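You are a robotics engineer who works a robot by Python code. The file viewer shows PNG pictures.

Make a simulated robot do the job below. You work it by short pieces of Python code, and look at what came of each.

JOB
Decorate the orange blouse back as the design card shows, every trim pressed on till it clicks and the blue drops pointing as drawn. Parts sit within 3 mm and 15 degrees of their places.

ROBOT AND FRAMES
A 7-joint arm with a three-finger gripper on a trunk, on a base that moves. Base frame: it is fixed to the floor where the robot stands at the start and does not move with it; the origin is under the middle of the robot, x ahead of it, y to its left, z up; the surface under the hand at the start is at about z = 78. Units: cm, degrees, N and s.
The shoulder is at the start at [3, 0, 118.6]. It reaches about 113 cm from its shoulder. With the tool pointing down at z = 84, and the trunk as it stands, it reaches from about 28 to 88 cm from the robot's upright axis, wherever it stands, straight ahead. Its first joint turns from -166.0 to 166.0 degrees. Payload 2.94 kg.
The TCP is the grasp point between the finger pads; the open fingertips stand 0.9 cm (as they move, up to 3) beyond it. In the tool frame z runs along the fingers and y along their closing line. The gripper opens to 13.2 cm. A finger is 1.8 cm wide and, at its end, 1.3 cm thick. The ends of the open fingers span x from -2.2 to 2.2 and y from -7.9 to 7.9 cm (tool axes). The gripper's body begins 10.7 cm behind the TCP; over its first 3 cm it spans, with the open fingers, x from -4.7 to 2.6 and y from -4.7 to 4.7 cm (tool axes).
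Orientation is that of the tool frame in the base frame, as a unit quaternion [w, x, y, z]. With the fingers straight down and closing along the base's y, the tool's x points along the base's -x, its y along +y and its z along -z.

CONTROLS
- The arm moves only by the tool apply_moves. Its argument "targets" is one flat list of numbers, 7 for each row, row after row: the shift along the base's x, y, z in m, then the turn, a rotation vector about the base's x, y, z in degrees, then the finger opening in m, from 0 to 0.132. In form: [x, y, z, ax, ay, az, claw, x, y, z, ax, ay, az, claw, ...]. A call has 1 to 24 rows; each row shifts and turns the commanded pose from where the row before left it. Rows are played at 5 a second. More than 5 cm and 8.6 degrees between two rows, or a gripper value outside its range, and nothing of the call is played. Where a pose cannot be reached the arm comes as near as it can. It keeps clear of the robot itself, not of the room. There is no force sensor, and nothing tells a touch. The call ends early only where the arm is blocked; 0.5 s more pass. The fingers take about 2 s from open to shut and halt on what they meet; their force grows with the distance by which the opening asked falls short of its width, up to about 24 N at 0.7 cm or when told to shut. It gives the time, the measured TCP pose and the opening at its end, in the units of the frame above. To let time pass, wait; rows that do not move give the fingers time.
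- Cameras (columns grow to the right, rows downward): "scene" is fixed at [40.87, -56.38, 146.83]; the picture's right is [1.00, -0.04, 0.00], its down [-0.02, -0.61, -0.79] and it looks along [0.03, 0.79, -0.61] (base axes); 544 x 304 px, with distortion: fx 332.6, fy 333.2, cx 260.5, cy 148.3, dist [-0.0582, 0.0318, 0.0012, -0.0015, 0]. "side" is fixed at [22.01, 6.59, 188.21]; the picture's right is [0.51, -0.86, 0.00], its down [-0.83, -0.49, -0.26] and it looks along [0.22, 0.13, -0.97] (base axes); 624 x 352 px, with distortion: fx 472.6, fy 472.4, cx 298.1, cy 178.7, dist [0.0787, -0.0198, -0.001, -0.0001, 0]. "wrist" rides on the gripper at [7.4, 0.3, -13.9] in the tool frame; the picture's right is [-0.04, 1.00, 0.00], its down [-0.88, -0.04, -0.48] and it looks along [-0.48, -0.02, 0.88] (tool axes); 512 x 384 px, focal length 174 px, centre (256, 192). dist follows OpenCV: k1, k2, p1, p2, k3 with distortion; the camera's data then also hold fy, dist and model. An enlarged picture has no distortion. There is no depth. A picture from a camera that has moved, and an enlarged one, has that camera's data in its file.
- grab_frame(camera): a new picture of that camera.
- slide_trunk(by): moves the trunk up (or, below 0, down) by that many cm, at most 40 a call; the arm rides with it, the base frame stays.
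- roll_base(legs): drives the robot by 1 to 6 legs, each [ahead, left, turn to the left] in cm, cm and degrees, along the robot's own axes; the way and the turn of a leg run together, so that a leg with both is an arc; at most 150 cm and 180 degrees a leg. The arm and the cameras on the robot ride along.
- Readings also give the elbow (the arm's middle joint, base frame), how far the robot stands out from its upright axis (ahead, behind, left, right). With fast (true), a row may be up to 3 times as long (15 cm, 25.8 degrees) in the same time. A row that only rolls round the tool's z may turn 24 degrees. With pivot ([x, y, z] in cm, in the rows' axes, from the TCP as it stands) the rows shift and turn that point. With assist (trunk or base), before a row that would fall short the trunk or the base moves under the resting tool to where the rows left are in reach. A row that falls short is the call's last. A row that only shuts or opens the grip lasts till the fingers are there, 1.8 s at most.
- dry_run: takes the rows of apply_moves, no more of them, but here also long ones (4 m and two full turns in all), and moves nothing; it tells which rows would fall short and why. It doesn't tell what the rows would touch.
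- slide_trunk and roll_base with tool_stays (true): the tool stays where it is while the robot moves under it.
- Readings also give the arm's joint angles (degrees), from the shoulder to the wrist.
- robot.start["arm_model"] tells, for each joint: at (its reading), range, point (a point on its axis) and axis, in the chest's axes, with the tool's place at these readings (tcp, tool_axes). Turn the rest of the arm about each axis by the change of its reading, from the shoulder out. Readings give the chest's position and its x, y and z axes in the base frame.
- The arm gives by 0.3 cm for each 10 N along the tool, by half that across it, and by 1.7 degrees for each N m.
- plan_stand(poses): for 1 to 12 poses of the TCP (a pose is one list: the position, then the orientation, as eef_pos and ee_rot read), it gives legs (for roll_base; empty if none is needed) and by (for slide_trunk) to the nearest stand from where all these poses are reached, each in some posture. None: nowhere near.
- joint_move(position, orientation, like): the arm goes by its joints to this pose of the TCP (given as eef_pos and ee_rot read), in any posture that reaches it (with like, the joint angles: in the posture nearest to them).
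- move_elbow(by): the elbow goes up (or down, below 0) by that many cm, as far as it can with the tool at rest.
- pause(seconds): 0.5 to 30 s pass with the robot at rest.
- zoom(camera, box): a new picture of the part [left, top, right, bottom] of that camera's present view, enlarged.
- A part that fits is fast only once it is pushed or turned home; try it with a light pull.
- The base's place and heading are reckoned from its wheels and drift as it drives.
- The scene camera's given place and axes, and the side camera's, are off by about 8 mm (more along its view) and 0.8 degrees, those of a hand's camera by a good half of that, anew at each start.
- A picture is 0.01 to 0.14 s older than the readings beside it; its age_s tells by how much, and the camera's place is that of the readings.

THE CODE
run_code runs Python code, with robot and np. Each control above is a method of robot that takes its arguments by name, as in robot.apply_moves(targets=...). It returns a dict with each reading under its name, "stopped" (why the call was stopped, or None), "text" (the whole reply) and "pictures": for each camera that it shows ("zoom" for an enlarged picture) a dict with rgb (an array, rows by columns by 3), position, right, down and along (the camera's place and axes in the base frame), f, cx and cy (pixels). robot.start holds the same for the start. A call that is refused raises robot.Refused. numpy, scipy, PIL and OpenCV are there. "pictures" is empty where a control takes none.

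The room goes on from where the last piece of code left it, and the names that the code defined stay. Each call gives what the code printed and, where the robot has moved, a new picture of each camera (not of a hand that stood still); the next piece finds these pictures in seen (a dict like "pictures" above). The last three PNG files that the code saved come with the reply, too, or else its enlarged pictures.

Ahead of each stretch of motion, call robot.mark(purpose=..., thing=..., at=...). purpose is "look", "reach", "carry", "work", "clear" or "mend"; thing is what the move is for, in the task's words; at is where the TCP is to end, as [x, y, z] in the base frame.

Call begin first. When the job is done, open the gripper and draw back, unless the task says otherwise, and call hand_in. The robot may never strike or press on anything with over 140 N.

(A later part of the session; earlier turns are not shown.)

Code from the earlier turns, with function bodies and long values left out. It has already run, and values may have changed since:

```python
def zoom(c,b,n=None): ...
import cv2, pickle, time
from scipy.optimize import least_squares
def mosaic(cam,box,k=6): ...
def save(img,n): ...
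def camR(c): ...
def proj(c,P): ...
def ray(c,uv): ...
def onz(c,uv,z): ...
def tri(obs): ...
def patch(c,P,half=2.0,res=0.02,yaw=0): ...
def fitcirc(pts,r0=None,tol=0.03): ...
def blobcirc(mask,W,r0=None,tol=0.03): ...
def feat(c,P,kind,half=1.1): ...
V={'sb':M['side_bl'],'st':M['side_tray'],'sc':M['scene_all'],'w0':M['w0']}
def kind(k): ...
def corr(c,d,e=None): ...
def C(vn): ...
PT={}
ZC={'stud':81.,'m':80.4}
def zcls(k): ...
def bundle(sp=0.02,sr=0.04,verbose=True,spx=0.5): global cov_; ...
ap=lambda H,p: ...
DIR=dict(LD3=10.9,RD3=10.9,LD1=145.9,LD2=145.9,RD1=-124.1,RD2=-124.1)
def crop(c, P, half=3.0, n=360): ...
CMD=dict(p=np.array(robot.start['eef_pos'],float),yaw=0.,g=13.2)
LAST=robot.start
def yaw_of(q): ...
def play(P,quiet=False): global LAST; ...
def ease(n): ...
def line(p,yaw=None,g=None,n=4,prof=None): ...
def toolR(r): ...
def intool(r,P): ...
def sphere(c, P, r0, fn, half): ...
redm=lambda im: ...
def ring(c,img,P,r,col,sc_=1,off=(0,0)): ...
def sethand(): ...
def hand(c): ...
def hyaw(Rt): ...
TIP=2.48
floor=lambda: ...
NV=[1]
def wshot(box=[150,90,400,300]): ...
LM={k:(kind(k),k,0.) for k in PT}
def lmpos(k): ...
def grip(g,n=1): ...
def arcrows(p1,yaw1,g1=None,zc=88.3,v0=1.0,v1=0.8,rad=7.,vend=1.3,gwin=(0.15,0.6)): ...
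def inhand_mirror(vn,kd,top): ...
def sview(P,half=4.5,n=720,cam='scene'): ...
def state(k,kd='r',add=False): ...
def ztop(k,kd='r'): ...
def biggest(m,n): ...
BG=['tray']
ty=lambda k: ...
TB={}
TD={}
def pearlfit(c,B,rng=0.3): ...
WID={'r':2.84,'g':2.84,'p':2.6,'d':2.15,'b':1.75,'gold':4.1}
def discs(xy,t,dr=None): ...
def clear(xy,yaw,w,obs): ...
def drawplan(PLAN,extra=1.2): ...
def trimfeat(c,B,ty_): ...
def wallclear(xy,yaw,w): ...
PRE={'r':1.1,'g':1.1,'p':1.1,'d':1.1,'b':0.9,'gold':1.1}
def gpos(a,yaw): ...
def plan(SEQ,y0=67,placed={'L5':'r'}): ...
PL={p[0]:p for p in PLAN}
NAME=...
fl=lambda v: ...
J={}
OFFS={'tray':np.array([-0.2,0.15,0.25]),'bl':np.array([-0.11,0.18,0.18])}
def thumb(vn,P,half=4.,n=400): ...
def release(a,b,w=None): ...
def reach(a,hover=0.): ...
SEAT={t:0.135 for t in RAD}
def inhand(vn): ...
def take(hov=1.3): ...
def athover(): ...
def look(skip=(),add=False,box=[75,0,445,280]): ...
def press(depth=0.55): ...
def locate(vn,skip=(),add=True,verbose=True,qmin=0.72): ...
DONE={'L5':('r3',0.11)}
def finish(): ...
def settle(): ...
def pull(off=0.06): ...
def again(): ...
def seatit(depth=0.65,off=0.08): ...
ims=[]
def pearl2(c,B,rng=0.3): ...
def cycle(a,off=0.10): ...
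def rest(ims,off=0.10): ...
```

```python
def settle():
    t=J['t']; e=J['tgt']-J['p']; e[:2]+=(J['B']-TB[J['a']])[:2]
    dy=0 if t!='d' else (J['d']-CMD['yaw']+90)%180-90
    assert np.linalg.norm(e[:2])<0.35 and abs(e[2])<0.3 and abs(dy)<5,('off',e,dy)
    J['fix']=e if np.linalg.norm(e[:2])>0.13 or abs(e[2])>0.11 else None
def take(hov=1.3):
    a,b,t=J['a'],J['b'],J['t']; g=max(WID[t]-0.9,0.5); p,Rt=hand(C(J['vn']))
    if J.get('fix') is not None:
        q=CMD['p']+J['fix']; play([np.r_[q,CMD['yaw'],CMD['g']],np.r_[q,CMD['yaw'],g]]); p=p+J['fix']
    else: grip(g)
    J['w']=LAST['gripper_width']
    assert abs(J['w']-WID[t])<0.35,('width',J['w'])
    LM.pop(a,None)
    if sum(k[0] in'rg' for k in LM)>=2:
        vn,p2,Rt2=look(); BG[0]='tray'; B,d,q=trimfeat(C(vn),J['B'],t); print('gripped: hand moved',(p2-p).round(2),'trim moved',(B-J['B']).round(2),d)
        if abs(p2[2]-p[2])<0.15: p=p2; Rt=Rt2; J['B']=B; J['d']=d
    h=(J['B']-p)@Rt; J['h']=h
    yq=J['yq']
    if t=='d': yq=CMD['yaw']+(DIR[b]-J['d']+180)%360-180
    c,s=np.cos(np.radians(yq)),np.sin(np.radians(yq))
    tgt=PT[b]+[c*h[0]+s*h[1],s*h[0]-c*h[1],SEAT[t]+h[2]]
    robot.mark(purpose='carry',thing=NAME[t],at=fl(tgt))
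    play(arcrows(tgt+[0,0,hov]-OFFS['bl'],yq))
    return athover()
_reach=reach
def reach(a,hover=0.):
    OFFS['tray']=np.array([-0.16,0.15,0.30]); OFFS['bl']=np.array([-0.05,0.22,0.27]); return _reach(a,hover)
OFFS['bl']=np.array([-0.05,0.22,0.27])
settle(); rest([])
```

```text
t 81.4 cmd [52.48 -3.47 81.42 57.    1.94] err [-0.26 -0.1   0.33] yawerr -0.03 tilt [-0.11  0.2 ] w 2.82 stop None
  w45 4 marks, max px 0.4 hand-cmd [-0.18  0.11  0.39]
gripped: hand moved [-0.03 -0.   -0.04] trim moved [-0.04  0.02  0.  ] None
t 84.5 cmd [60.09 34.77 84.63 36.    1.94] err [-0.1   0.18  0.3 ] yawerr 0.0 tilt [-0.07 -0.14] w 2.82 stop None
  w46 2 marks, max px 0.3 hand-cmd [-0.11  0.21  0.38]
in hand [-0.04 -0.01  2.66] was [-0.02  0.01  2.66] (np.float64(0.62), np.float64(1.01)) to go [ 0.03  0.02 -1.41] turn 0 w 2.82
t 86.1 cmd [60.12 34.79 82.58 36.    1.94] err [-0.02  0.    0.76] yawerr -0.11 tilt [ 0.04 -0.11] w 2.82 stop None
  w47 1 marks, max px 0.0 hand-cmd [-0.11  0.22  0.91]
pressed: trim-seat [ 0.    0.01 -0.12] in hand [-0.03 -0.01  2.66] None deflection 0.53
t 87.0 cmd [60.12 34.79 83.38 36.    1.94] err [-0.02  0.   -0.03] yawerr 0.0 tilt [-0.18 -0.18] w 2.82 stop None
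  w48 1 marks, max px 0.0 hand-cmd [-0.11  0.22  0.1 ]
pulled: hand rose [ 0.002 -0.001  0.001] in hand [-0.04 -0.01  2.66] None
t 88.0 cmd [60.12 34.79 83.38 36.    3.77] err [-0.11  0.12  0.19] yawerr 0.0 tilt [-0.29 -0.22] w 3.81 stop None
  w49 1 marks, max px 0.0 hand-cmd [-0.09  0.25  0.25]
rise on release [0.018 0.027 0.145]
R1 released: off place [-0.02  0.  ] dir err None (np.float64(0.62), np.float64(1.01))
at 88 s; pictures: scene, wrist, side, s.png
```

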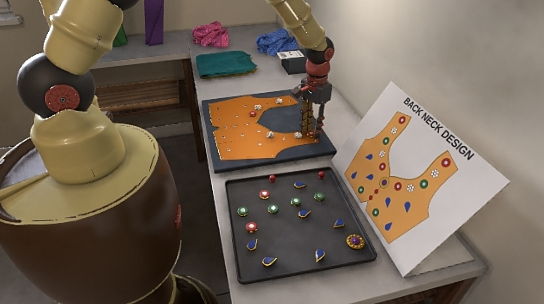

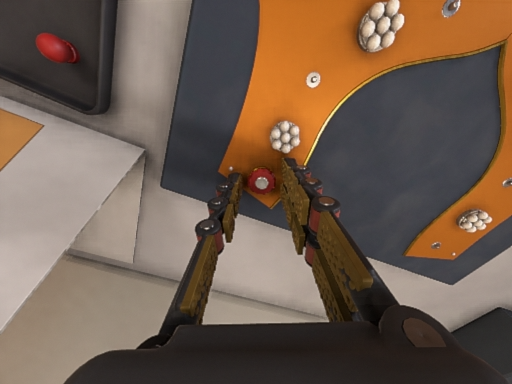

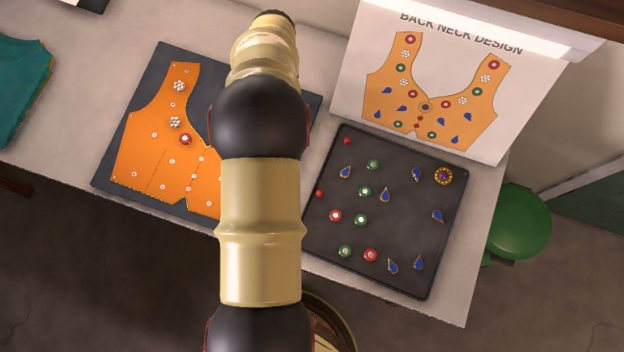

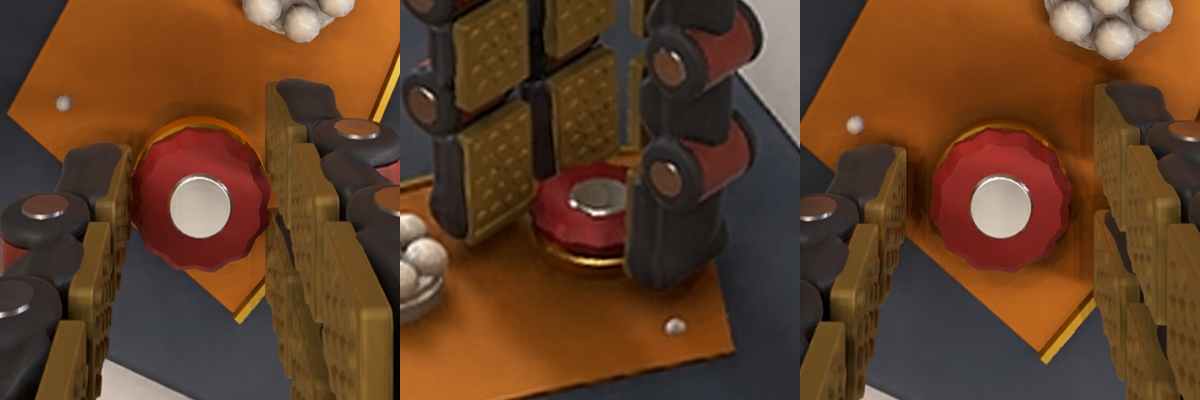

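```python
def relmove(v1,v2,verbose=True):
    c1,c2=C(v1),C(v2); g1,g2=[cv2.cvtColor(c['rgb'],cv2.COLOR_RGB2GRAY) for c in(c1,c2)]
    h,w=g1.shape; yy,xx=np.mgrid[:h,:w]; X=(xx-c1['cx'])/c1['f']*174.3+256; Y=(yy-c1['cy'])/c1['f']*174.3+192
    m=~((Y>150)&(abs(X-268)<55+(Y-150)*0.55))&(g1>8); m[:25]=m[-25:]=False; m[:,:25]=m[:,-25:]=False
    p=cv2.goodFeaturesToTrack(g1,400,0.02,18,mask=m.astype(np.uint8),blockSize=11)
    P=np.array([onz(c1,u,ZC['stud']+0.2) for u in p[:,0]]); k=(P[:,0]>24)&(P[:,0]<64)&(P[:,1]>22)&(P[:,1]<64); p=p[k]; P=P[k]
    q,s,_=cv2.calcOpticalFlowPyrLK(g1,g2,p,None,winSize=(31,31),maxLevel=3); k=s[:,0]==1
    def res(e): return np.r_[((proj(corr(c1,e),P[k])-q[k,0])/0.5).ravel(),e/[.5,.5,.5,.2,.2,.2]]
    o=least_squares(res,np.zeros(6),loss='cauchy'); d=hand(corr(c1,o.x))[0]-hand(c1)[0]
    if verbose: print('  tracked',k.sum(),'median px',round(np.median(abs(o.fun))*0.5,2),'hand moved',d.round(3))
    return d
relmove('w47','w48'); relmove('w48','w49'); relmove('w42','w43')
pins={'P1':((163,845),(83,123)),'P2':((268,477),(305,75)),'P3':((525,168),(552,76)),'P5':((1194,800),(455,436)),'P6':((990,1142),(157,450)),'P4':((1233,406),None)}
def pinfeat(c,P):
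    half=0.9;n=91; im,_=crop(c,P,half,n); im=cv2.GaussianBlur(im,(0,0),1).astype(float); v=(im[...,0]-im[...,2])/(im.sum(-1)+1)
    bg=np.median(v); m=(v<bg*0.6).astype(np.uint8); nl,lab,stt,cen=cv2.connectedComponentsWithStats(m)
    o=[(np.linalg.norm(cen[i]-45),i) for i in range(1,nl) if 180<stt[i,4]<520 and 0.8<stt[i,2]/stt[i,3]<1.25]
    if not o or bg<0.25: return None
    x,y=(cen[min(o)[1]]-45)*0.02
    a=np.array(P)-c['position']; a/=np.linalg.norm(a); r=np.cross(a,[0,0,1.]); r/=np.linalg.norm(r); d=np.cross(a,r)
    return proj(c,np.array(P)+x*r+y*d)[0]
for k,(a,b) in pins.items():
    P=onz(C('sb'),a,ZC['stud']+0.05); o=[]
    for vn in['sb','sc','w48','w49','w43','w42']:
        u=proj(C(vn),P)[0]; H_,W_=V[vn]['rgb'].shape[:2]
        if 30<u[0]<W_-30 and 30<u[1]<H_-30:
            u=pinfeat(C(vn),P)
            if u is not None: o.append((vn,u))
    Q,e=tri([(C(vn),u) for vn,u in o]) if len(o)>1 else (P,[0])
    print(k,[v for v,_ in o],(Q-[0,0,ZC['stud']]).round(2),np.round(e,2)); PT[k]=onz(C('sb'),dict(o).get('sb',a),ZC['stud']+0.08)
save(np.zeros((8,8,3),np.uint8),'s')
```

```text
tracked 155 median px 0.22 hand moved [ 0.004  0.    -0.002]
  tracked 162 median px 0.33 hand moved [0.003 0.011 0.095]
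  tracked 114 median px 0.17 hand moved [ 0.107 -0.029  0.212]
P1 ['sb'] [2.406e+01 5.790e+01 5.000e-02] [0]
P2 ['sb'] [3.850e+01 6.333e+01 5.000e-02] [0]
P3 ['sb', 'sc'] [5.498e+01 6.222e+01 6.000e-02] [0.01 0.01]
P5 ['sb', 'w43', 'w42'] [4.598e+01 2.467e+01 2.000e-02] [0.   0.02 0.02]
P6 ['sb'] [30.59 24.35  0.05] [0]
P4 ['sb', 'w48', 'w49'] [60.88 31.83 -0.09] [0.02 0.03 0.01]
at 88 s; pictures: s.png
```

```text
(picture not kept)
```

```python
for k,(a,b) in pins.items():
    P=onz(C('sb'),a,ZC['stud']+0.02); u=pinfeat(C('sb'),P); PT[k]=onz(C('sb'),u,ZC['stud']+0.02); LM[k]=('pin',k,1e-6)
_feat=feat
def feat(c,P,kind,half=1.1):
    if kind=='pin':
        u=pinfeat(c,P)
        return None if u is None else (onz(c,u,P[2]),0.625,1.0)
    return _feat(c,P,kind,half)
def pull(off=0.08):
    b,t=J['b'],J['t']; v0='w%d'%NV[0]; z1=J['press'][2]-off; z0=CMD['p'][2]
    play([np.r_[CMD['p'][:2],z,CMD['yaw'],CMD['g']] for z in(z0+(z1-z0)*0.55,z1-0.06,z1,z1)])
    vn,p,Rt=look(skip=[b]); B,d,q,h=inhand(vn); J['pull']=p; J['pv']=vn; J['rise']=relmove(v0,vn)[2]
    print('pulled: in hand',h.round(2),d)
def finish():
    a,b,t=J['a'],J['b'],J['t']
    vn,p=release(a,b,J['w']); BG[0]='bl'; dz=relmove(J['pv'],vn)[2]
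    B,d,q=trimfeat(C(vn),PT[b]+[0,0,SEAT[t]],t); print(b,'released: off place',(B-PT[b])[:2].round(2),'dir err',None if d is None else round((d-DIR[b]+180)%360-180,1),q)
    DONE[b]=(a,round(dz,2)); LM.pop(b,None)
    if t in('r','g'): LM[b]=(t,b,1.105)
    im=thumb(vn,PT[b]+[0,0,.8]); save(im,'s')
    assert dz>0.045 and np.linalg.norm((B-PT[b])[:2])<0.2,'check'
    return im
cycle('g2',0.08)
```

```text
t 90.8 cmd [51.47  5.72 81.55 51.    3.94] err [0.07 0.08 0.14] yawerr 0.08 tilt [-0.15  0.05] w 3.91 stop None
  w50 4 marks, max px 0.6 hand-cmd [-0.    0.22  0.28]
trim seen [0. 0. 0.] None (np.float64(0.63), np.float64(1.0)) hand-target [ 0.16  0.07 -0.02]
t 91.9 cmd [51.32  5.66 81.57 51.    1.94] err [0.07 0.12 0.31] yawerr 0.08 tilt [-0.21 -0.1 ] w 2.85 stop None
  w51 3 marks, max px 0.6 hand-cmd [-0.01  0.18  0.37]
gripped: hand moved [-0.   -0.04  0.09] trim moved [ 0.03 -0.01  0.  ] None
t 95.5 cmd [46.19 56.51 84.76 51.    1.94] err [-0.17  0.11  0.14] yawerr 0.08 tilt [-0.15  0.05] w 2.85 stop None
  w52 3 marks, max px 1.4 hand-cmd [-0.12  0.18  0.37]
in hand [-0.06 -0.02  2.79] was [-0.06 -0.01  2.79] (np.float64(0.64), np.float64(1.01)) to go [ 0.06  0.05 -1.4 ] turn 0 w 2.85
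t 97.3 cmd [46.26 56.56 82.71 51.    1.94] err [-0.19  0.08  0.88] yawerr 0.08 tilt [-0.36 -0.04] w 2.85 stop None
  w53 4 marks, max px 0.8 hand-cmd [-0.1   0.19  0.96]
pressed: trim-seat [ 0.01  0.01 -0.06] in hand [-0.06 -0.03  2.79] None deflection 0.59
t 98.2 cmd [46.26 56.56 83.59 51.    1.94] err [-0.19  0.09 -0.02] yawerr 0.08 tilt [-0.31 -0.15] w 2.85 stop None
  w54 4 marks, max px 1.8 hand-cmd [-0.09  0.2   0.04]
  tracked 120 median px 0.37 hand moved [ 0.004  0.009 -0.037]
pulled: in hand [-0.07 -0.02  2.79] None
t 99.3 cmd [46.26 56.56 83.59 51.    3.8 ] err [-0.01  0.14  0.08] yawerr 0.08 tilt [-0.16 -0.2 ] w 3.85 stop None
  w55 4 marks, max px 1.1 hand-cmd [-0.04  0.21  0.23]
rise on release [0.05  0.015 0.189]
  tracked 151 median px 0.43 hand moved [0.053 0.01  0.219]
L3 released: off place [-0.01 -0.01] dir err None (np.float64(0.63), np.float64(1.01))
at 99 s; pictures: scene, wrist, side, s.png
```

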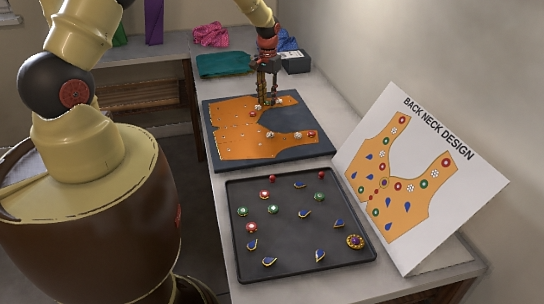

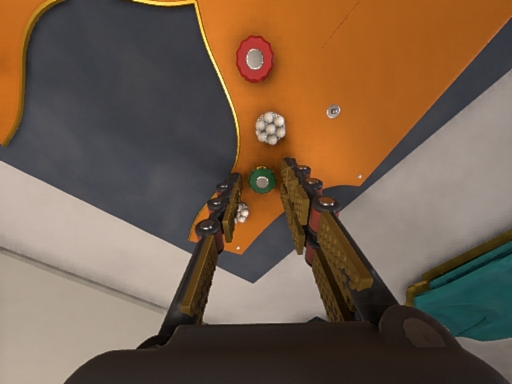

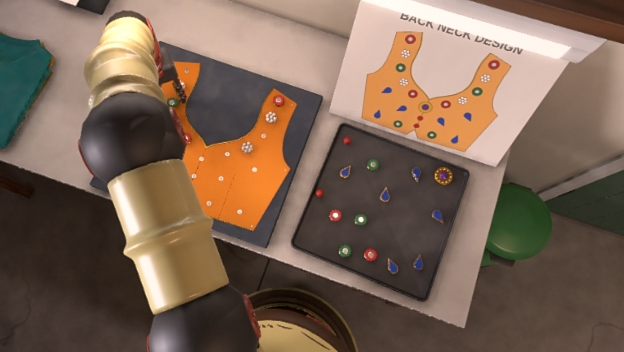

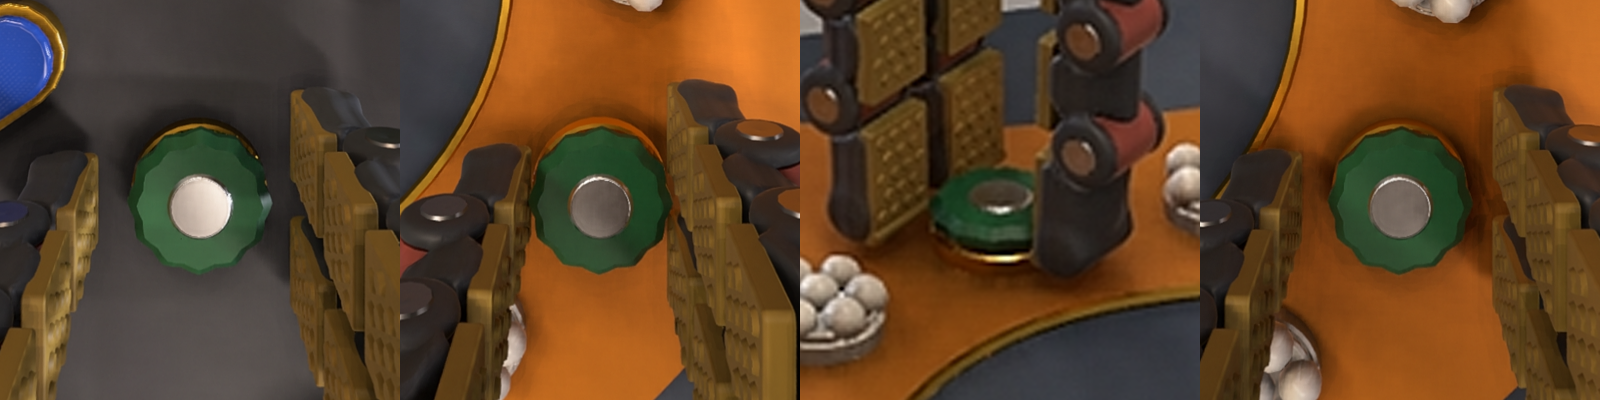

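```python
TIPZ={'d':0.14,'b':0.65}
def reach(a,hover=0.):
    OFFS['tray']=np.array([-0.13,0.16,0.31]); OFFS['bl']=np.array([-0.06,0.21,0.28])
    _,b,yp,yq,c1,c2=PL[a]; t=ty(a); tip=TIPZ.get(t,0.2)
    tgt=np.r_[gpos(a,yp),floor()+tip+TIP]; J.clear(); J.update(a=a,b=b,t=t,tgt=tgt,yp=yp,yq=yq)
    robot.mark(purpose='reach',thing=NAME[t],at=fl(tgt))
    play(arcrows(tgt+[0,0,hover]-OFFS['tray'],yp,WID[t]+PRE[t],v0=1.3,v1=max(0.5,1.5-hover)))
    return attray()
def attray():
    a,t=J['a'],J['t']; vn,p,Rt=look(); OFFS['tray']=p-CMD['p']; BG[0]='tray'
    B,d,q=trimfeat(C(vn),TB[a],t); J.update(B=B,d=d,vn=vn,p=p)
    print('trim seen',(B-TB[a]).round(2),d,q,'hand-target',(p-J['tgt']).round(2))
    return vn
def settle():
    t=J['t']; e=J['tgt']-J['p']; e[:2]+=(J['B']-TB[J['a']])[:2]
    dy=0 if t!='d' else (J['d']-CMD['yaw']+90)%180-90
    assert np.linalg.norm(e[:2])<0.35 and abs(e[2])<0.3 and abs(dy)<5,('off',e,dy)
    J['fix']=e if np.linalg.norm(e[:2])>0.19 or abs(e[2])>0.14 else None
vn=reach('d4'); ims=[thumb(vn,TB['d4']+[0,0,.7])]; save(ims[0],'s'); settle()
ims.append(take()); ims.append(sview(PT[J['b']]+[0,0,1.5],4,400)[0]); save(np.hstack(ims),'s')
```

```text
t 104.4 cmd [ 55.1  -11.16  81.46  62.3    3.25] err [-0.2   0.07  0.25] yawerr -0.04 tilt [-0.22  0.14] w 3.24 stop None
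  w56 1 marks, max px 0.0 hand-cmd [-0.17  0.24  0.2 ]
trim seen [0.02 0.11 0.  ] -117.35285326665881 (np.float64(0.85), np.float64(0.52), np.float64(2.01)) hand-target [-0.04  0.08 -0.11]
t 105.9 cmd [ 55.1  -11.16  81.46  62.3    1.25] err [-0.2   0.08  0.28] yawerr -0.04 tilt [-0.31  0.08] w 2.1 stop None
  w57 1 marks, max px 0.0 hand-cmd [-0.18  0.24  0.18]
gripped: hand moved [-0.01  0.   -0.02] trim moved [-0.08 -0.01  0.  ] -117.20956968577465
t 109.8 cmd [42.39 30.75 84.45 55.41  1.25] err [0.14 0.06 0.18] yawerr -0.23 tilt [-0.1  -0.05] w 2.1 stop None
  w58 11 marks, max px 1.2 hand-cmd [0.03 0.17 0.29]
in hand [-0.04 -0.01  2.49] was [-0.01  0.    2.49] (np.float64(0.83), np.float64(0.35), np.float64(2.02)) to go [-0.12  0.02 -1.31] turn 0.5 w 2.1
at 110 s; pictures: scene, wrist, side, s.png
```

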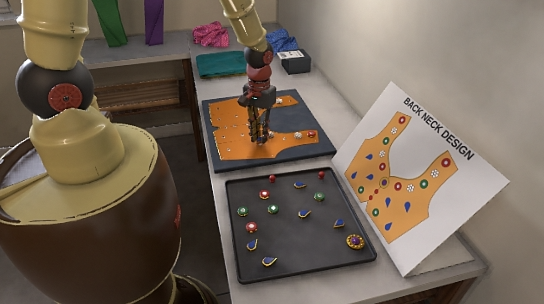

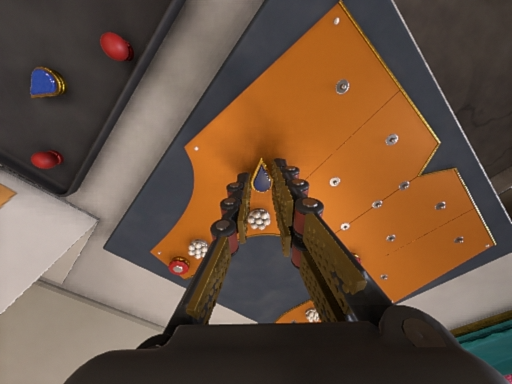

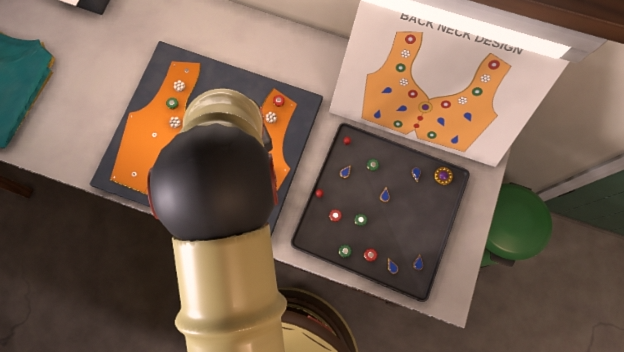

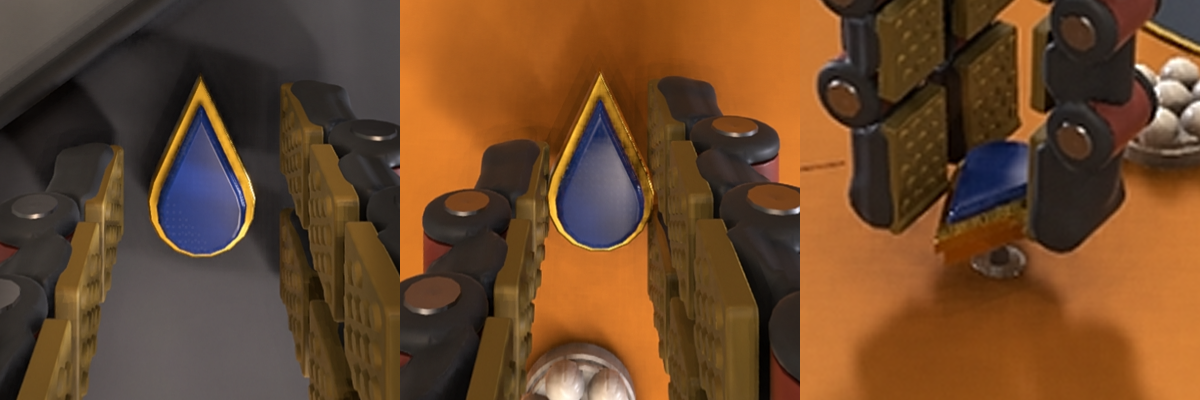

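```python
def seatit(depth=0.62,off=0.08):
    press(depth); im=sview(PT[J['b']]+[0,0,1.],4,400)[0]; save(im,'s')
    assert abs(J['gap']).max()<0.2
    pull(off); return im
im=seatit(); assert J['rise']<0.075
save(np.hstack([im,finish(),sview(PT[J['b']]+[0,0,1.],4,400)[0]]),'s')
```

```text
t 111.4 cmd [42.26 30.77 82.52 55.41  1.25] err [-0.    0.02  0.9 ] yawerr -0.23 tilt [-0.1  -0.05] w 2.1 stop None
  w59 10 marks, max px 1.9 hand-cmd [0.03 0.16 0.99]
pressed: trim-seat [ 0.   -0.01  0.07] in hand [-0.04 -0.01  2.49] -124.675816573519 deflection 0.69
t 112.7 cmd [42.26 30.77 83.42 55.41  1.25] err [-0.08  0.16  0.16] yawerr -0.13 tilt [ 0.05 -0.1 ] w 2.1 stop None
  w60 10 marks, max px 1.6 hand-cmd [-0.04  0.18  0.3 ]
  tracked 49 median px 0.16 hand moved [-0.074  0.025  0.211]
pulled: in hand [-0.04 -0.01  2.49] -124.67406586551279
Traceback (most recent call last):
  File "code48", line 6, in <module>
    im=seatit(); assert J['rise']<0.075
                        ^^^^^^^^^^^^^^^
AssertionError
at 113 s; pictures: scene, wrist, side, s.png
```

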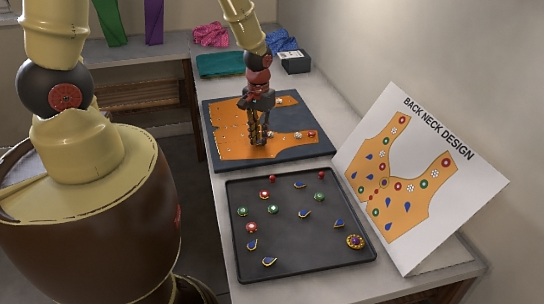

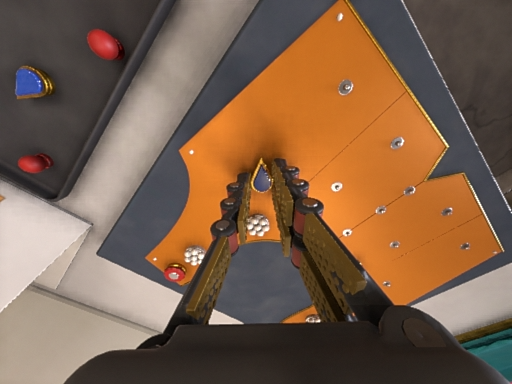

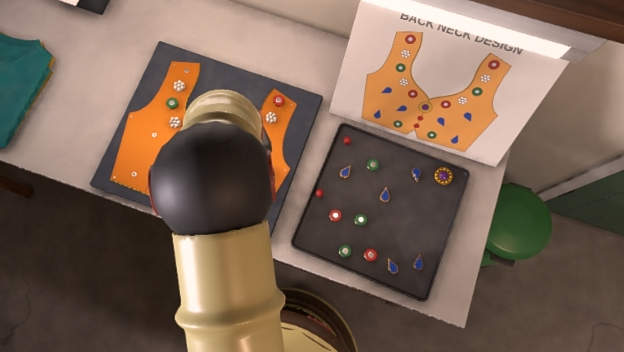

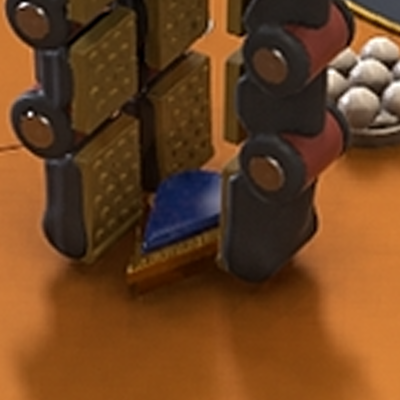

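```python
J['h'][2]=2.56
again(); im=seatit(off=0.14); assert J['rise']<0.05
save(np.hstack([im,finish(),sview(PT[J['b']]+[0,0,1.],4,400)[0]]),'s')
```

```text
t 113.7 cmd [42.26 30.77 84.55 55.41  1.25] err [-0.06  0.22  0.21] yawerr -0.23 tilt [ 0.05 -0.1 ] w 2.1 stop None
  w61 11 marks, max px 1.6 hand-cmd [-0.03  0.27  0.3 ]
in hand [-0.07 -0.01  2.56] was [-0.04 -0.01  2.56] (np.float64(0.84), np.float64(0.34), np.float64(2.03)) to go [ 0.05 -0.12 -1.36] turn 0.5 w 2.1
t 115.4 cmd [42.31 30.65 82.58 55.41  1.25] err [-0.01  0.25  0.82] yawerr -0.23 tilt [0. 0.] w 2.1 stop None
  w62 9 marks, max px 1.9 hand-cmd [-0.01  0.28  0.93]
pressed: trim-seat [0.02 0.01 0.01] in hand [-0.07 -0.01  2.56] -124.64268891951049 deflection 0.63
t 116.4 cmd [42.31 30.65 83.37 55.41  1.25] err [-0.09  0.03  0.2 ] yawerr -0.23 tilt [ 0.05 -0.1 ] w 2.1 stop None
  w63 10 marks, max px 1.6 hand-cmd [-0.07  0.21  0.31]
  tracked 51 median px 0.23 hand moved [-0.054 -0.066  0.167]
pulled: in hand [-0.07 -0.01  2.56] -124.57814929265665
Traceback (most recent call last):
  File "code49", line 3, in <module>
    again(); im=seatit(off=0.14); assert J['rise']<0.05
                                         ^^^^^^^^^^^^^^
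AssertionError
at 116 s; pictures: scene, wrist, side, s.png
```

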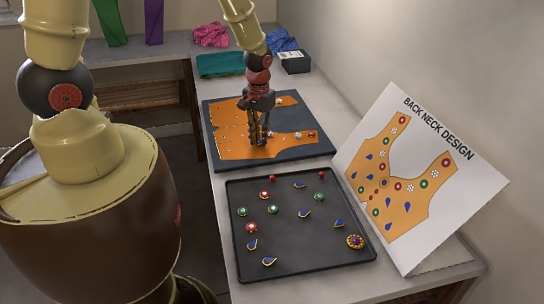

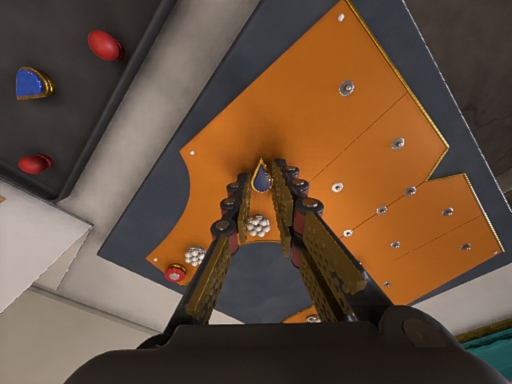

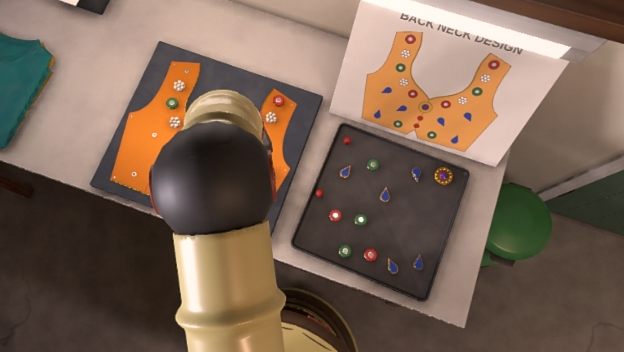

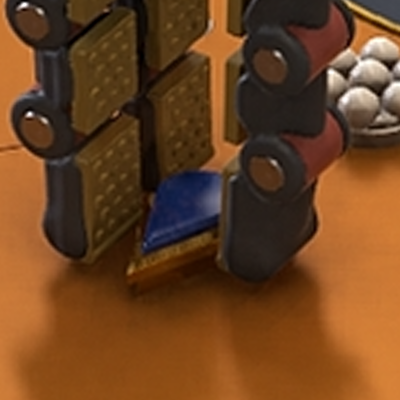

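```python
P=PT['RD1']+[-0.5,-0.7,0.6]
im,zs=sview(P,3,750); im=(255*(im/255.)**0.65).astype(np.uint8)
iw,_=crop(C('w63'),P,3,750); iw=(255*(iw/255.)**0.65).astype(np.uint8)
save(np.hstack([im,iw]),'s')
def uncrop(c,P,half,n,xy):
    a=np.array(P)-c['position']; a/=np.linalg.norm(a); r=np.cross(a,[0,0,1.]); r/=np.linalg.norm(r); d=np.cross(a,r)
    x,y=(np.array(xy)/(n-1)*2-1)*half; return proj(c,np.array(P)+x*r+y*d)[0]
print(hand(C('w63'))[0],hand(C('w62'))[0],PT['RD1'])
```

```text
[42.24214403 30.86471166 83.67789712] [42.29829804 30.93012637 83.50904218] [42.32849321 30.96871861 80.80235983]
at 116 s; pictures: s.png
```

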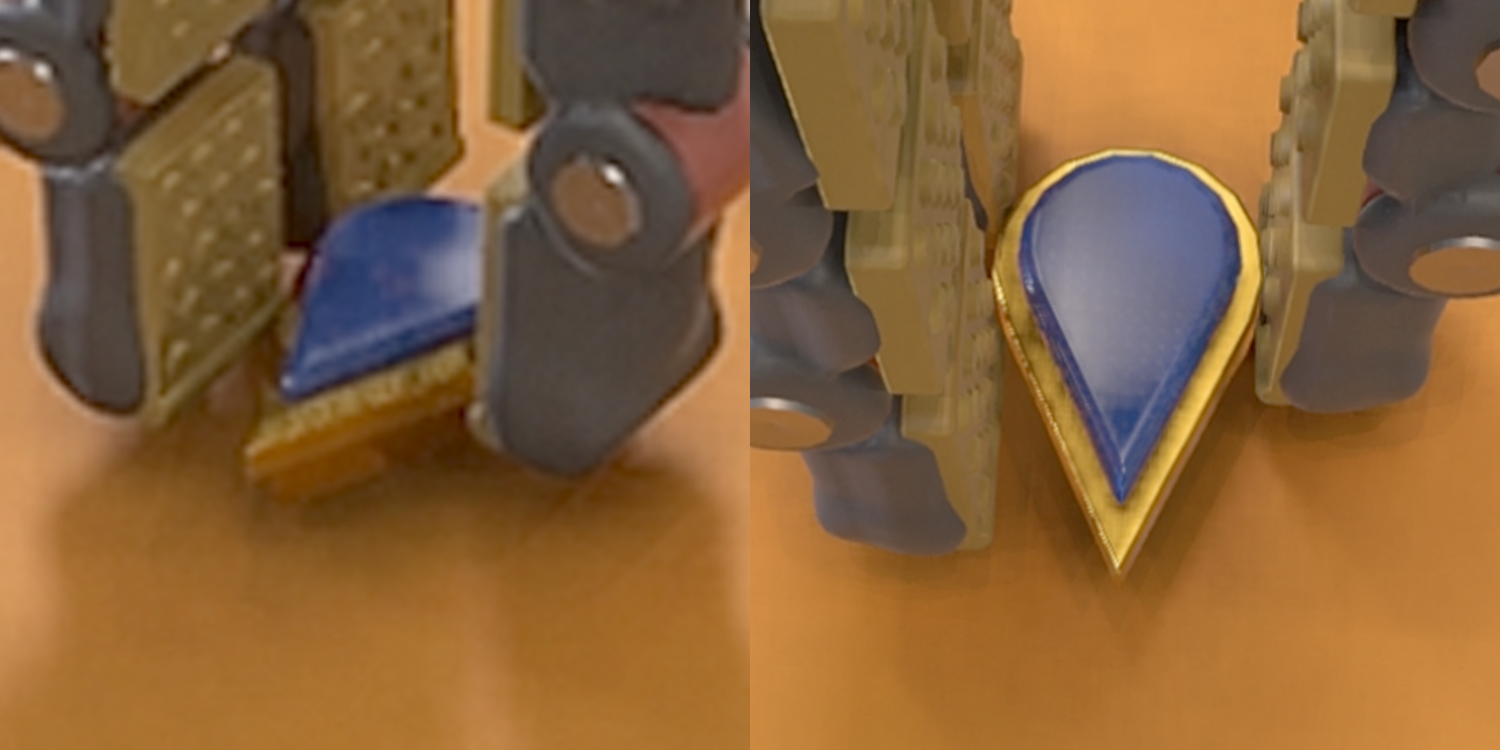

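```python
for n,a,b in[('gold tip',(250,452),(368,570)),('blue tip',(290,382),(373,470)),('two tip',(155,425),(240,545)),('one tip',(478,435),(510,400)),('far tip',(462,160),(270,135))]:
    Q,e=tri([(zs,uncrop(zs,P,3,750,a)),(C('w63'),uncrop(C('w63'),P,3,750,b))]); print(n,(Q-PT['RD1']).round(2),np.round(e,3),'pressed z',round(Q[2]-PT['RD1'][2]-0.17,2))
P2=TB['d4']+[-0.5,-0.7,0.5]
ims=[(255*(crop(C(vn),P2,3,500)[0]/255.)**0.6).astype(np.uint8) for vn in['sc','st','w2']]
save(np.hstack(ims),'s')
```

```text
gold tip [-1.5  -2.14  0.94] [0.017 0.017] pressed z 0.77
blue tip [-1.13 -1.58  1.23] [0.06 0.06] pressed z 1.06
two tip [-2.21 -1.36  0.64] [0.054 0.054] pressed z 0.47
one tip [ 0.31 -1.45  0.55] [0.003 0.003] pressed z 0.38
far tip [0.05 1.49 1.  ] [0.22 0.22] pressed z 0.83
at 116 s; pictures: s.png
```

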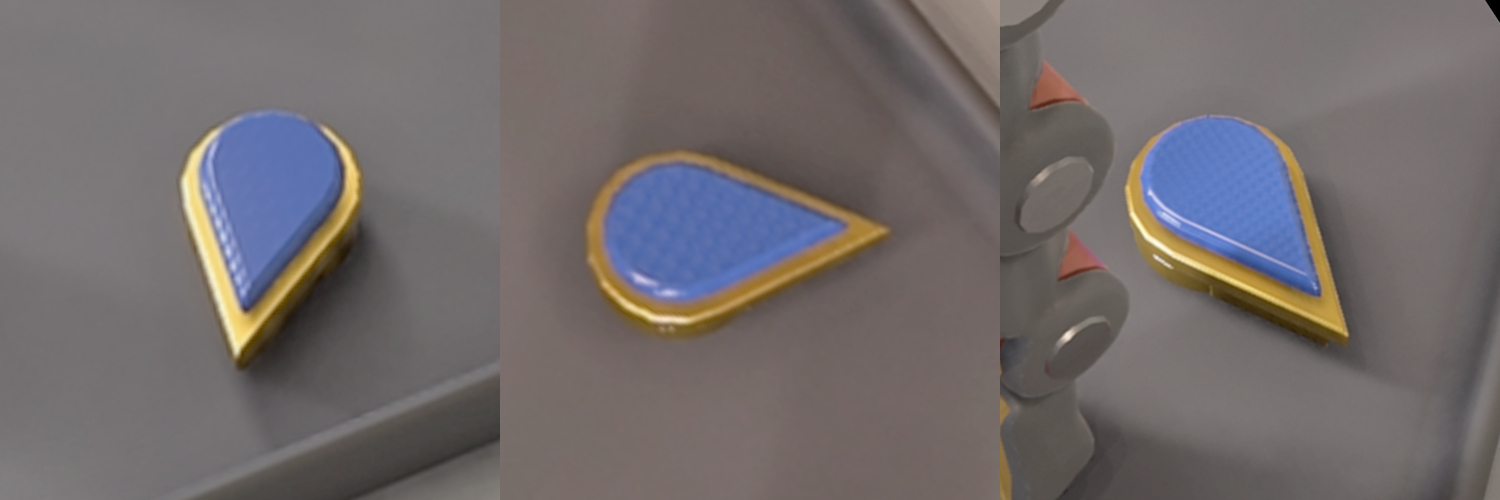

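```python
Q,e=tri([(C(vn),uncrop(C(vn),P2,3,500,xy)) for vn,xy in[('sc',(240,358)),('st',(388,231)),('w2',(347,338))]]); print(Q,e,'above floor',Q[2]-(ZC['m']-1.105),'from centre',np.linalg.norm((Q-TB['d4'])[:2]))
ims=[]
for vn,cen in[('st',np.r_[TB['d4'][:2],Q[2]+0.05]),('w2',np.r_[TB['d4'][:2],Q[2]+0.05]),('w62',PT['RD1']+[0,0,0.8])]:
    im,W=patch(C(vn),cen,3,0.012,yaw=TD['d4'] if vn!='w62' else -124.1); im=(255*(im/255.)**0.65).astype(np.uint8)
    cv2.circle(im,(250,250),int(1.08/0.012),(0,255,255),1); cv2.circle(im,(250,250),2,(0,255,255),-1); cv2.circle(im,(250,250-int(2.5/0.012)),2,(255,0,0),-1); ims.append(im)
save(np.hstack(ims),'s')
```

```text
[ 53.83965172 -13.24878243  79.75139114] [np.float64(0.02461912954541733), np.float64(0.007120429407020545), np.float64(0.01779474188558207)] above floor 0.7393846592376576 from centre 2.5176029917970224
at 116 s; pictures: s.png
```

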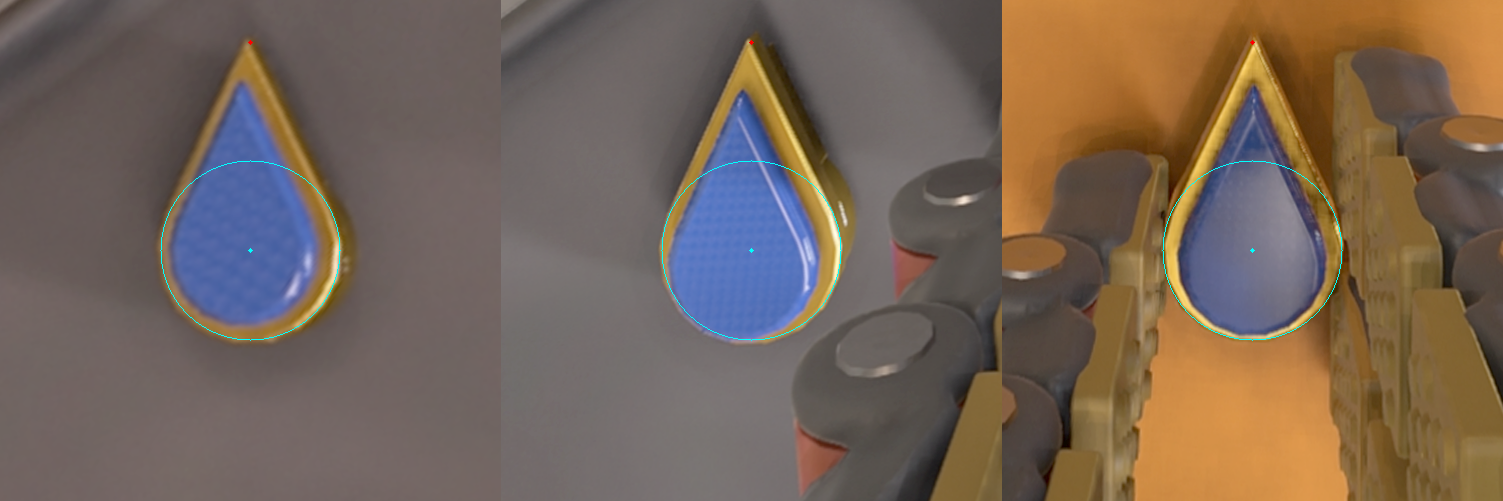

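```python
def pull(off=0.08):
    b,t=J['b'],J['t']; v0='w%d'%NV[0]; z1=J['press'][2]-off; z0=CMD['p'][2]
    play([np.r_[CMD['p'][:2],z,CMD['yaw'],CMD['g']] for z in(z0+(z1-z0)*0.45,z1-0.2,z1-0.07,z1,z1)])
    vn,p,Rt=look(skip=[b]); B,d,q,h=inhand(vn); J['pull']=p; J['pv']=vn; J['rise']=relmove(v0,vn)[2]
    print('pulled: in hand',h.round(2),d)
again(); im=seatit(depth=0.9,off=0.21)
```

```text
t 117.5 cmd [42.31 30.65 84.56 55.41  1.25] err [-0.25  0.14  0.14] yawerr -0.23 tilt [-0.15 -0.21] w 2.1 stop None
  w64 12 marks, max px 1.3 hand-cmd [-0.13  0.18  0.3 ]
in hand [-0.07 -0.01  2.56] was [-0.07 -0.01  2.56] (np.float64(0.84), np.float64(0.54), np.float64(2.02)) to go [ 0.1   0.09 -1.36] turn 0.5 w 2.1
t 119.1 cmd [42.41 30.74 82.3  55.41  1.25] err [-0.05  0.14  1.04] yawerr -0.23 tilt [ 0.05 -0.1 ] w 2.1 stop None
  w65 10 marks, max px 1.7 hand-cmd [-0.1   0.21  1.18]
pressed: trim-seat [ 0.03  0.02 -0.02] in hand [-0.07 -0.01  2.56] -124.55374247040969 deflection 0.88
t 120.2 cmd [42.41 30.74 83.27 55.41  1.25] err [-0.04  0.15  0.07] yawerr -0.23 tilt [-0.15 -0.21] w 2.1 stop None
  w66 9 marks, max px 1.6 hand-cmd [-0.09  0.21  0.21]
  tracked 49 median px 0.15 hand moved [ 0.012  0.002 -0.01 ]
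pulled: in hand [-0.06 -0.    2.56] -124.5563382838268
at 120 s; pictures: scene, wrist, side, s.png
```

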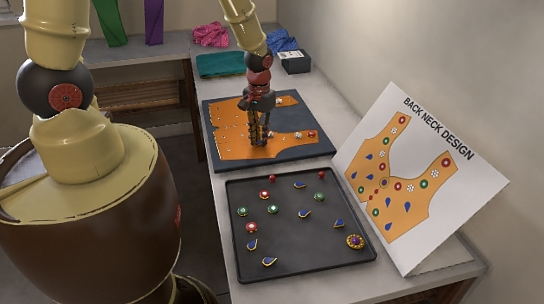

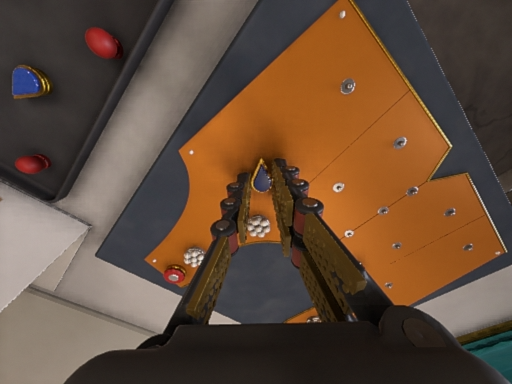

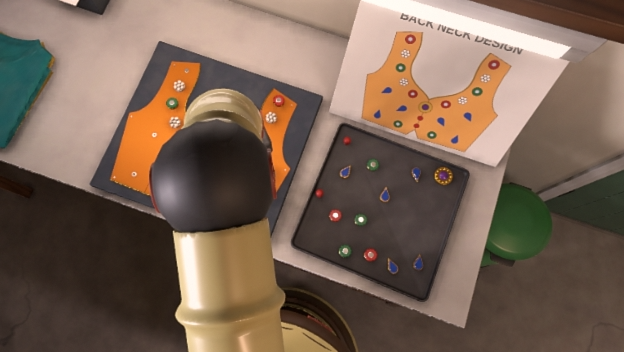

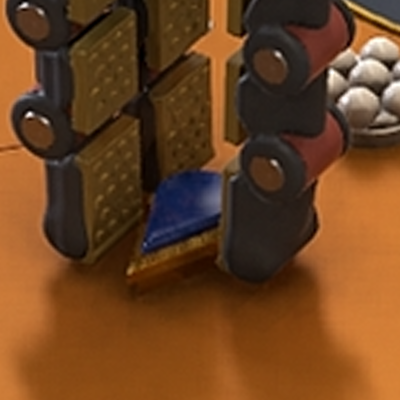

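```python
save(np.hstack([im,finish(),sview(PT[J['b']]+[0,0,1.],4,400)[0]]),'s')
```

```text
t 121.0 cmd [42.41 30.74 83.27 55.41  3.05] err [-0.13  0.03  0.18] yawerr 0.28 tilt [-0.15 -0.21] w 2.99 stop None
  w67 10 marks, max px 1.5 hand-cmd [-0.06  0.21  0.29]
rise on release [0.035 0.    0.08 ]
  tracked 50 median px 0.24 hand moved [ 0.03  -0.004  0.081]
RD1 released: off place [0.06 0.11] dir err 1.6 (np.float64(0.84), np.float64(0.37), np.float64(2.05))
at 121 s; pictures: scene, wrist, side, s.png
```

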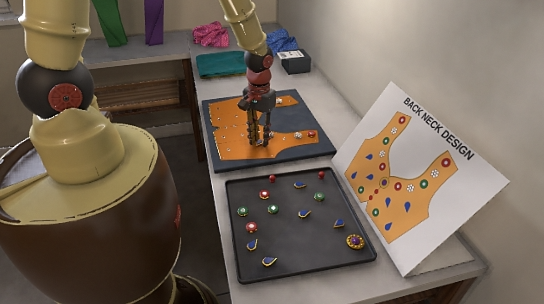

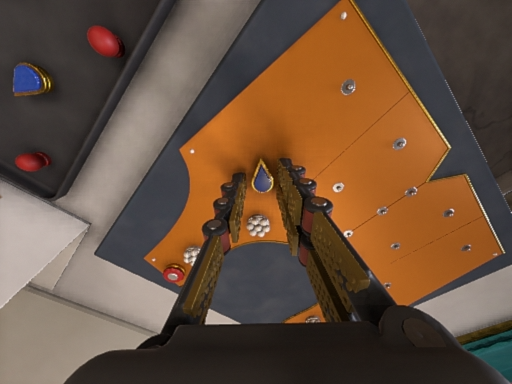

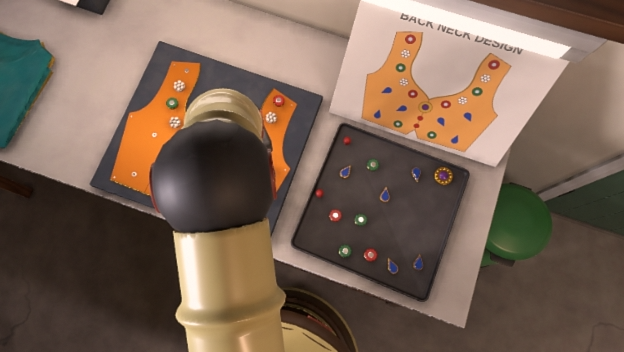

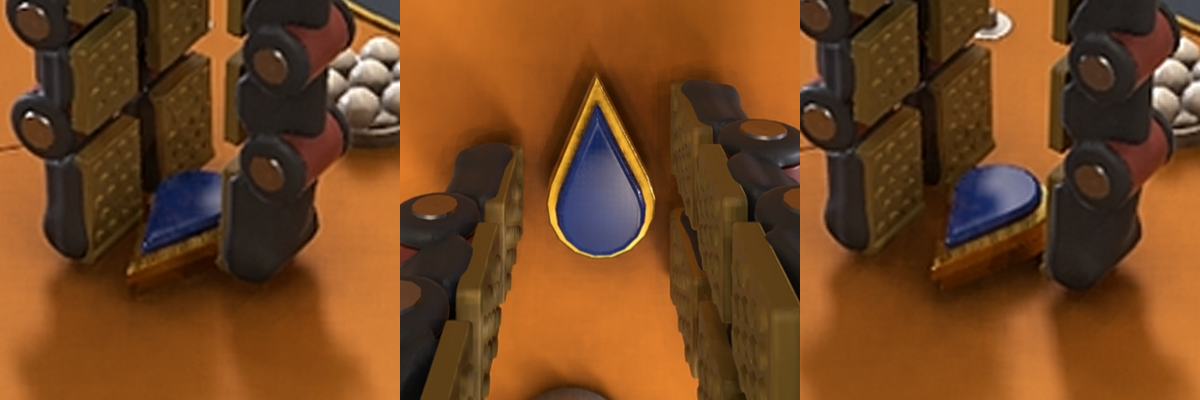

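```python
P=PT['RD1']+[-0.5,-0.7,0.6]
im,zs=sview(P,3,750); im=(255*(im/255.)**0.65).astype(np.uint8)
g=lambda vn:(255*(crop(C(vn),P,3,750)[0]/255.)**0.65).astype(np.uint8)
save(np.vstack([np.hstack([im,g('w67')]),np.hstack([g('w65'),g('w66')])]),'s')
```

```text
at 121 s; pictures: s.png
```

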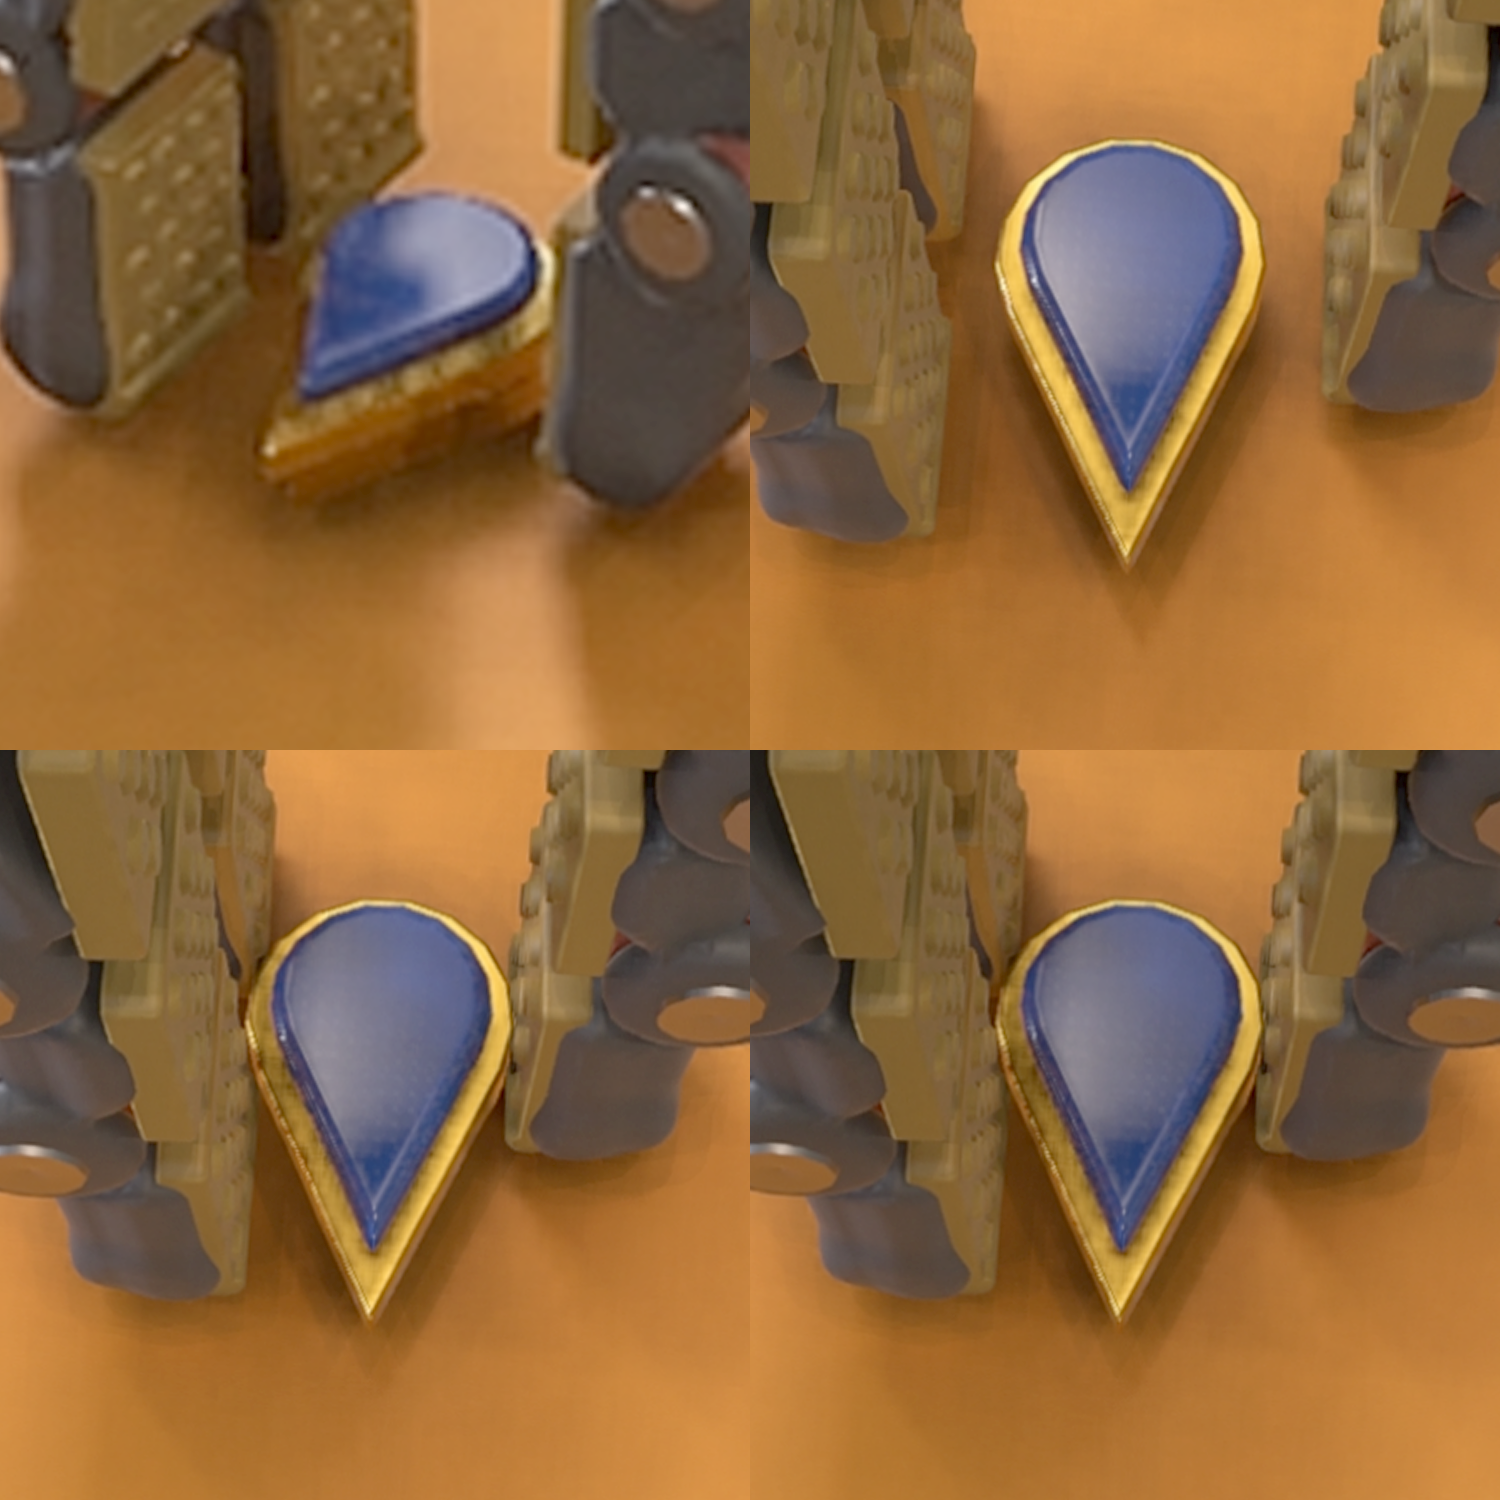

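```python
for n,a,b in[('gold tip',(268,450),(377,558)),('blue tip',(306,385),(379,485))]:
    Q,e=tri([(zs,uncrop(zs,P,3,750,a)),(C('w67'),uncrop(C('w67'),P,3,750,b))]); print(n,(Q-PT['RD1']).round(2),np.round(e,3))
def flush(keys,n=375):
    ims=[]
    for k in keys:
        t=ty(DONE[k][0]); r_={'r':1.38,'g':1.38,'p':1.3,'d':1.03,'b':0.73,'gold':2.03}[t]; P=PT[k]; half=2.6 if t in('d','gold') else 2
        im,z=sview(P+[0,0,0.5],half,n); im=(255*(im/255.)**0.6).astype(np.uint8)
        a=P+[0,0,.5]-z['position']; a/=np.linalg.norm(a); rr=np.cross(a,[0,0,1.]); rr/=np.linalg.norm(rr); dd=np.cross(a,rr)
        th=np.linspace(0,2*np.pi,30); Q=np.c_[r_*np.cos(th),r_*np.sin(th),-0.5+0*th]; Q=Q[Q@dd>0.3]
        for u in np.c_[Q@rr,Q@dd]*(n-1)/2/half+(n-1)/2: cv2.circle(im,tuple(int(round(v)) for v in u),1,(0,255,255),-1)
        cv2.putText(im,k,(5,22),0,0.7,(255,255,255),2); ims.append(im)
    while len(ims)%4: ims.append(0*ims[0])
    return np.vstack([np.hstack(ims[i:i+4]) for i in range(0,len(ims),4)])
print(DONE); save(flush(list(DONE)),'s')
```

```text
gold tip [-1.35 -2.11  0.93] [0.017 0.017]
blue tip [-1.07 -1.71  1.26] [0.008 0.008]
{'L5': ('r3', 0.11), 'L2': ('p2', np.float64(0.22)), 'L4': ('p4', np.float64(0.09)), 'R2': ('p1', np.float64(0.19)), 'R4': ('p3', np.float64(0.18)), 'R1': ('r1', np.float64(0.15)), 'L3': ('g2', np.float64(0.22)), 'RD1': ('d4', np.float64(0.08))}
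at 121 s; pictures: s.png
```

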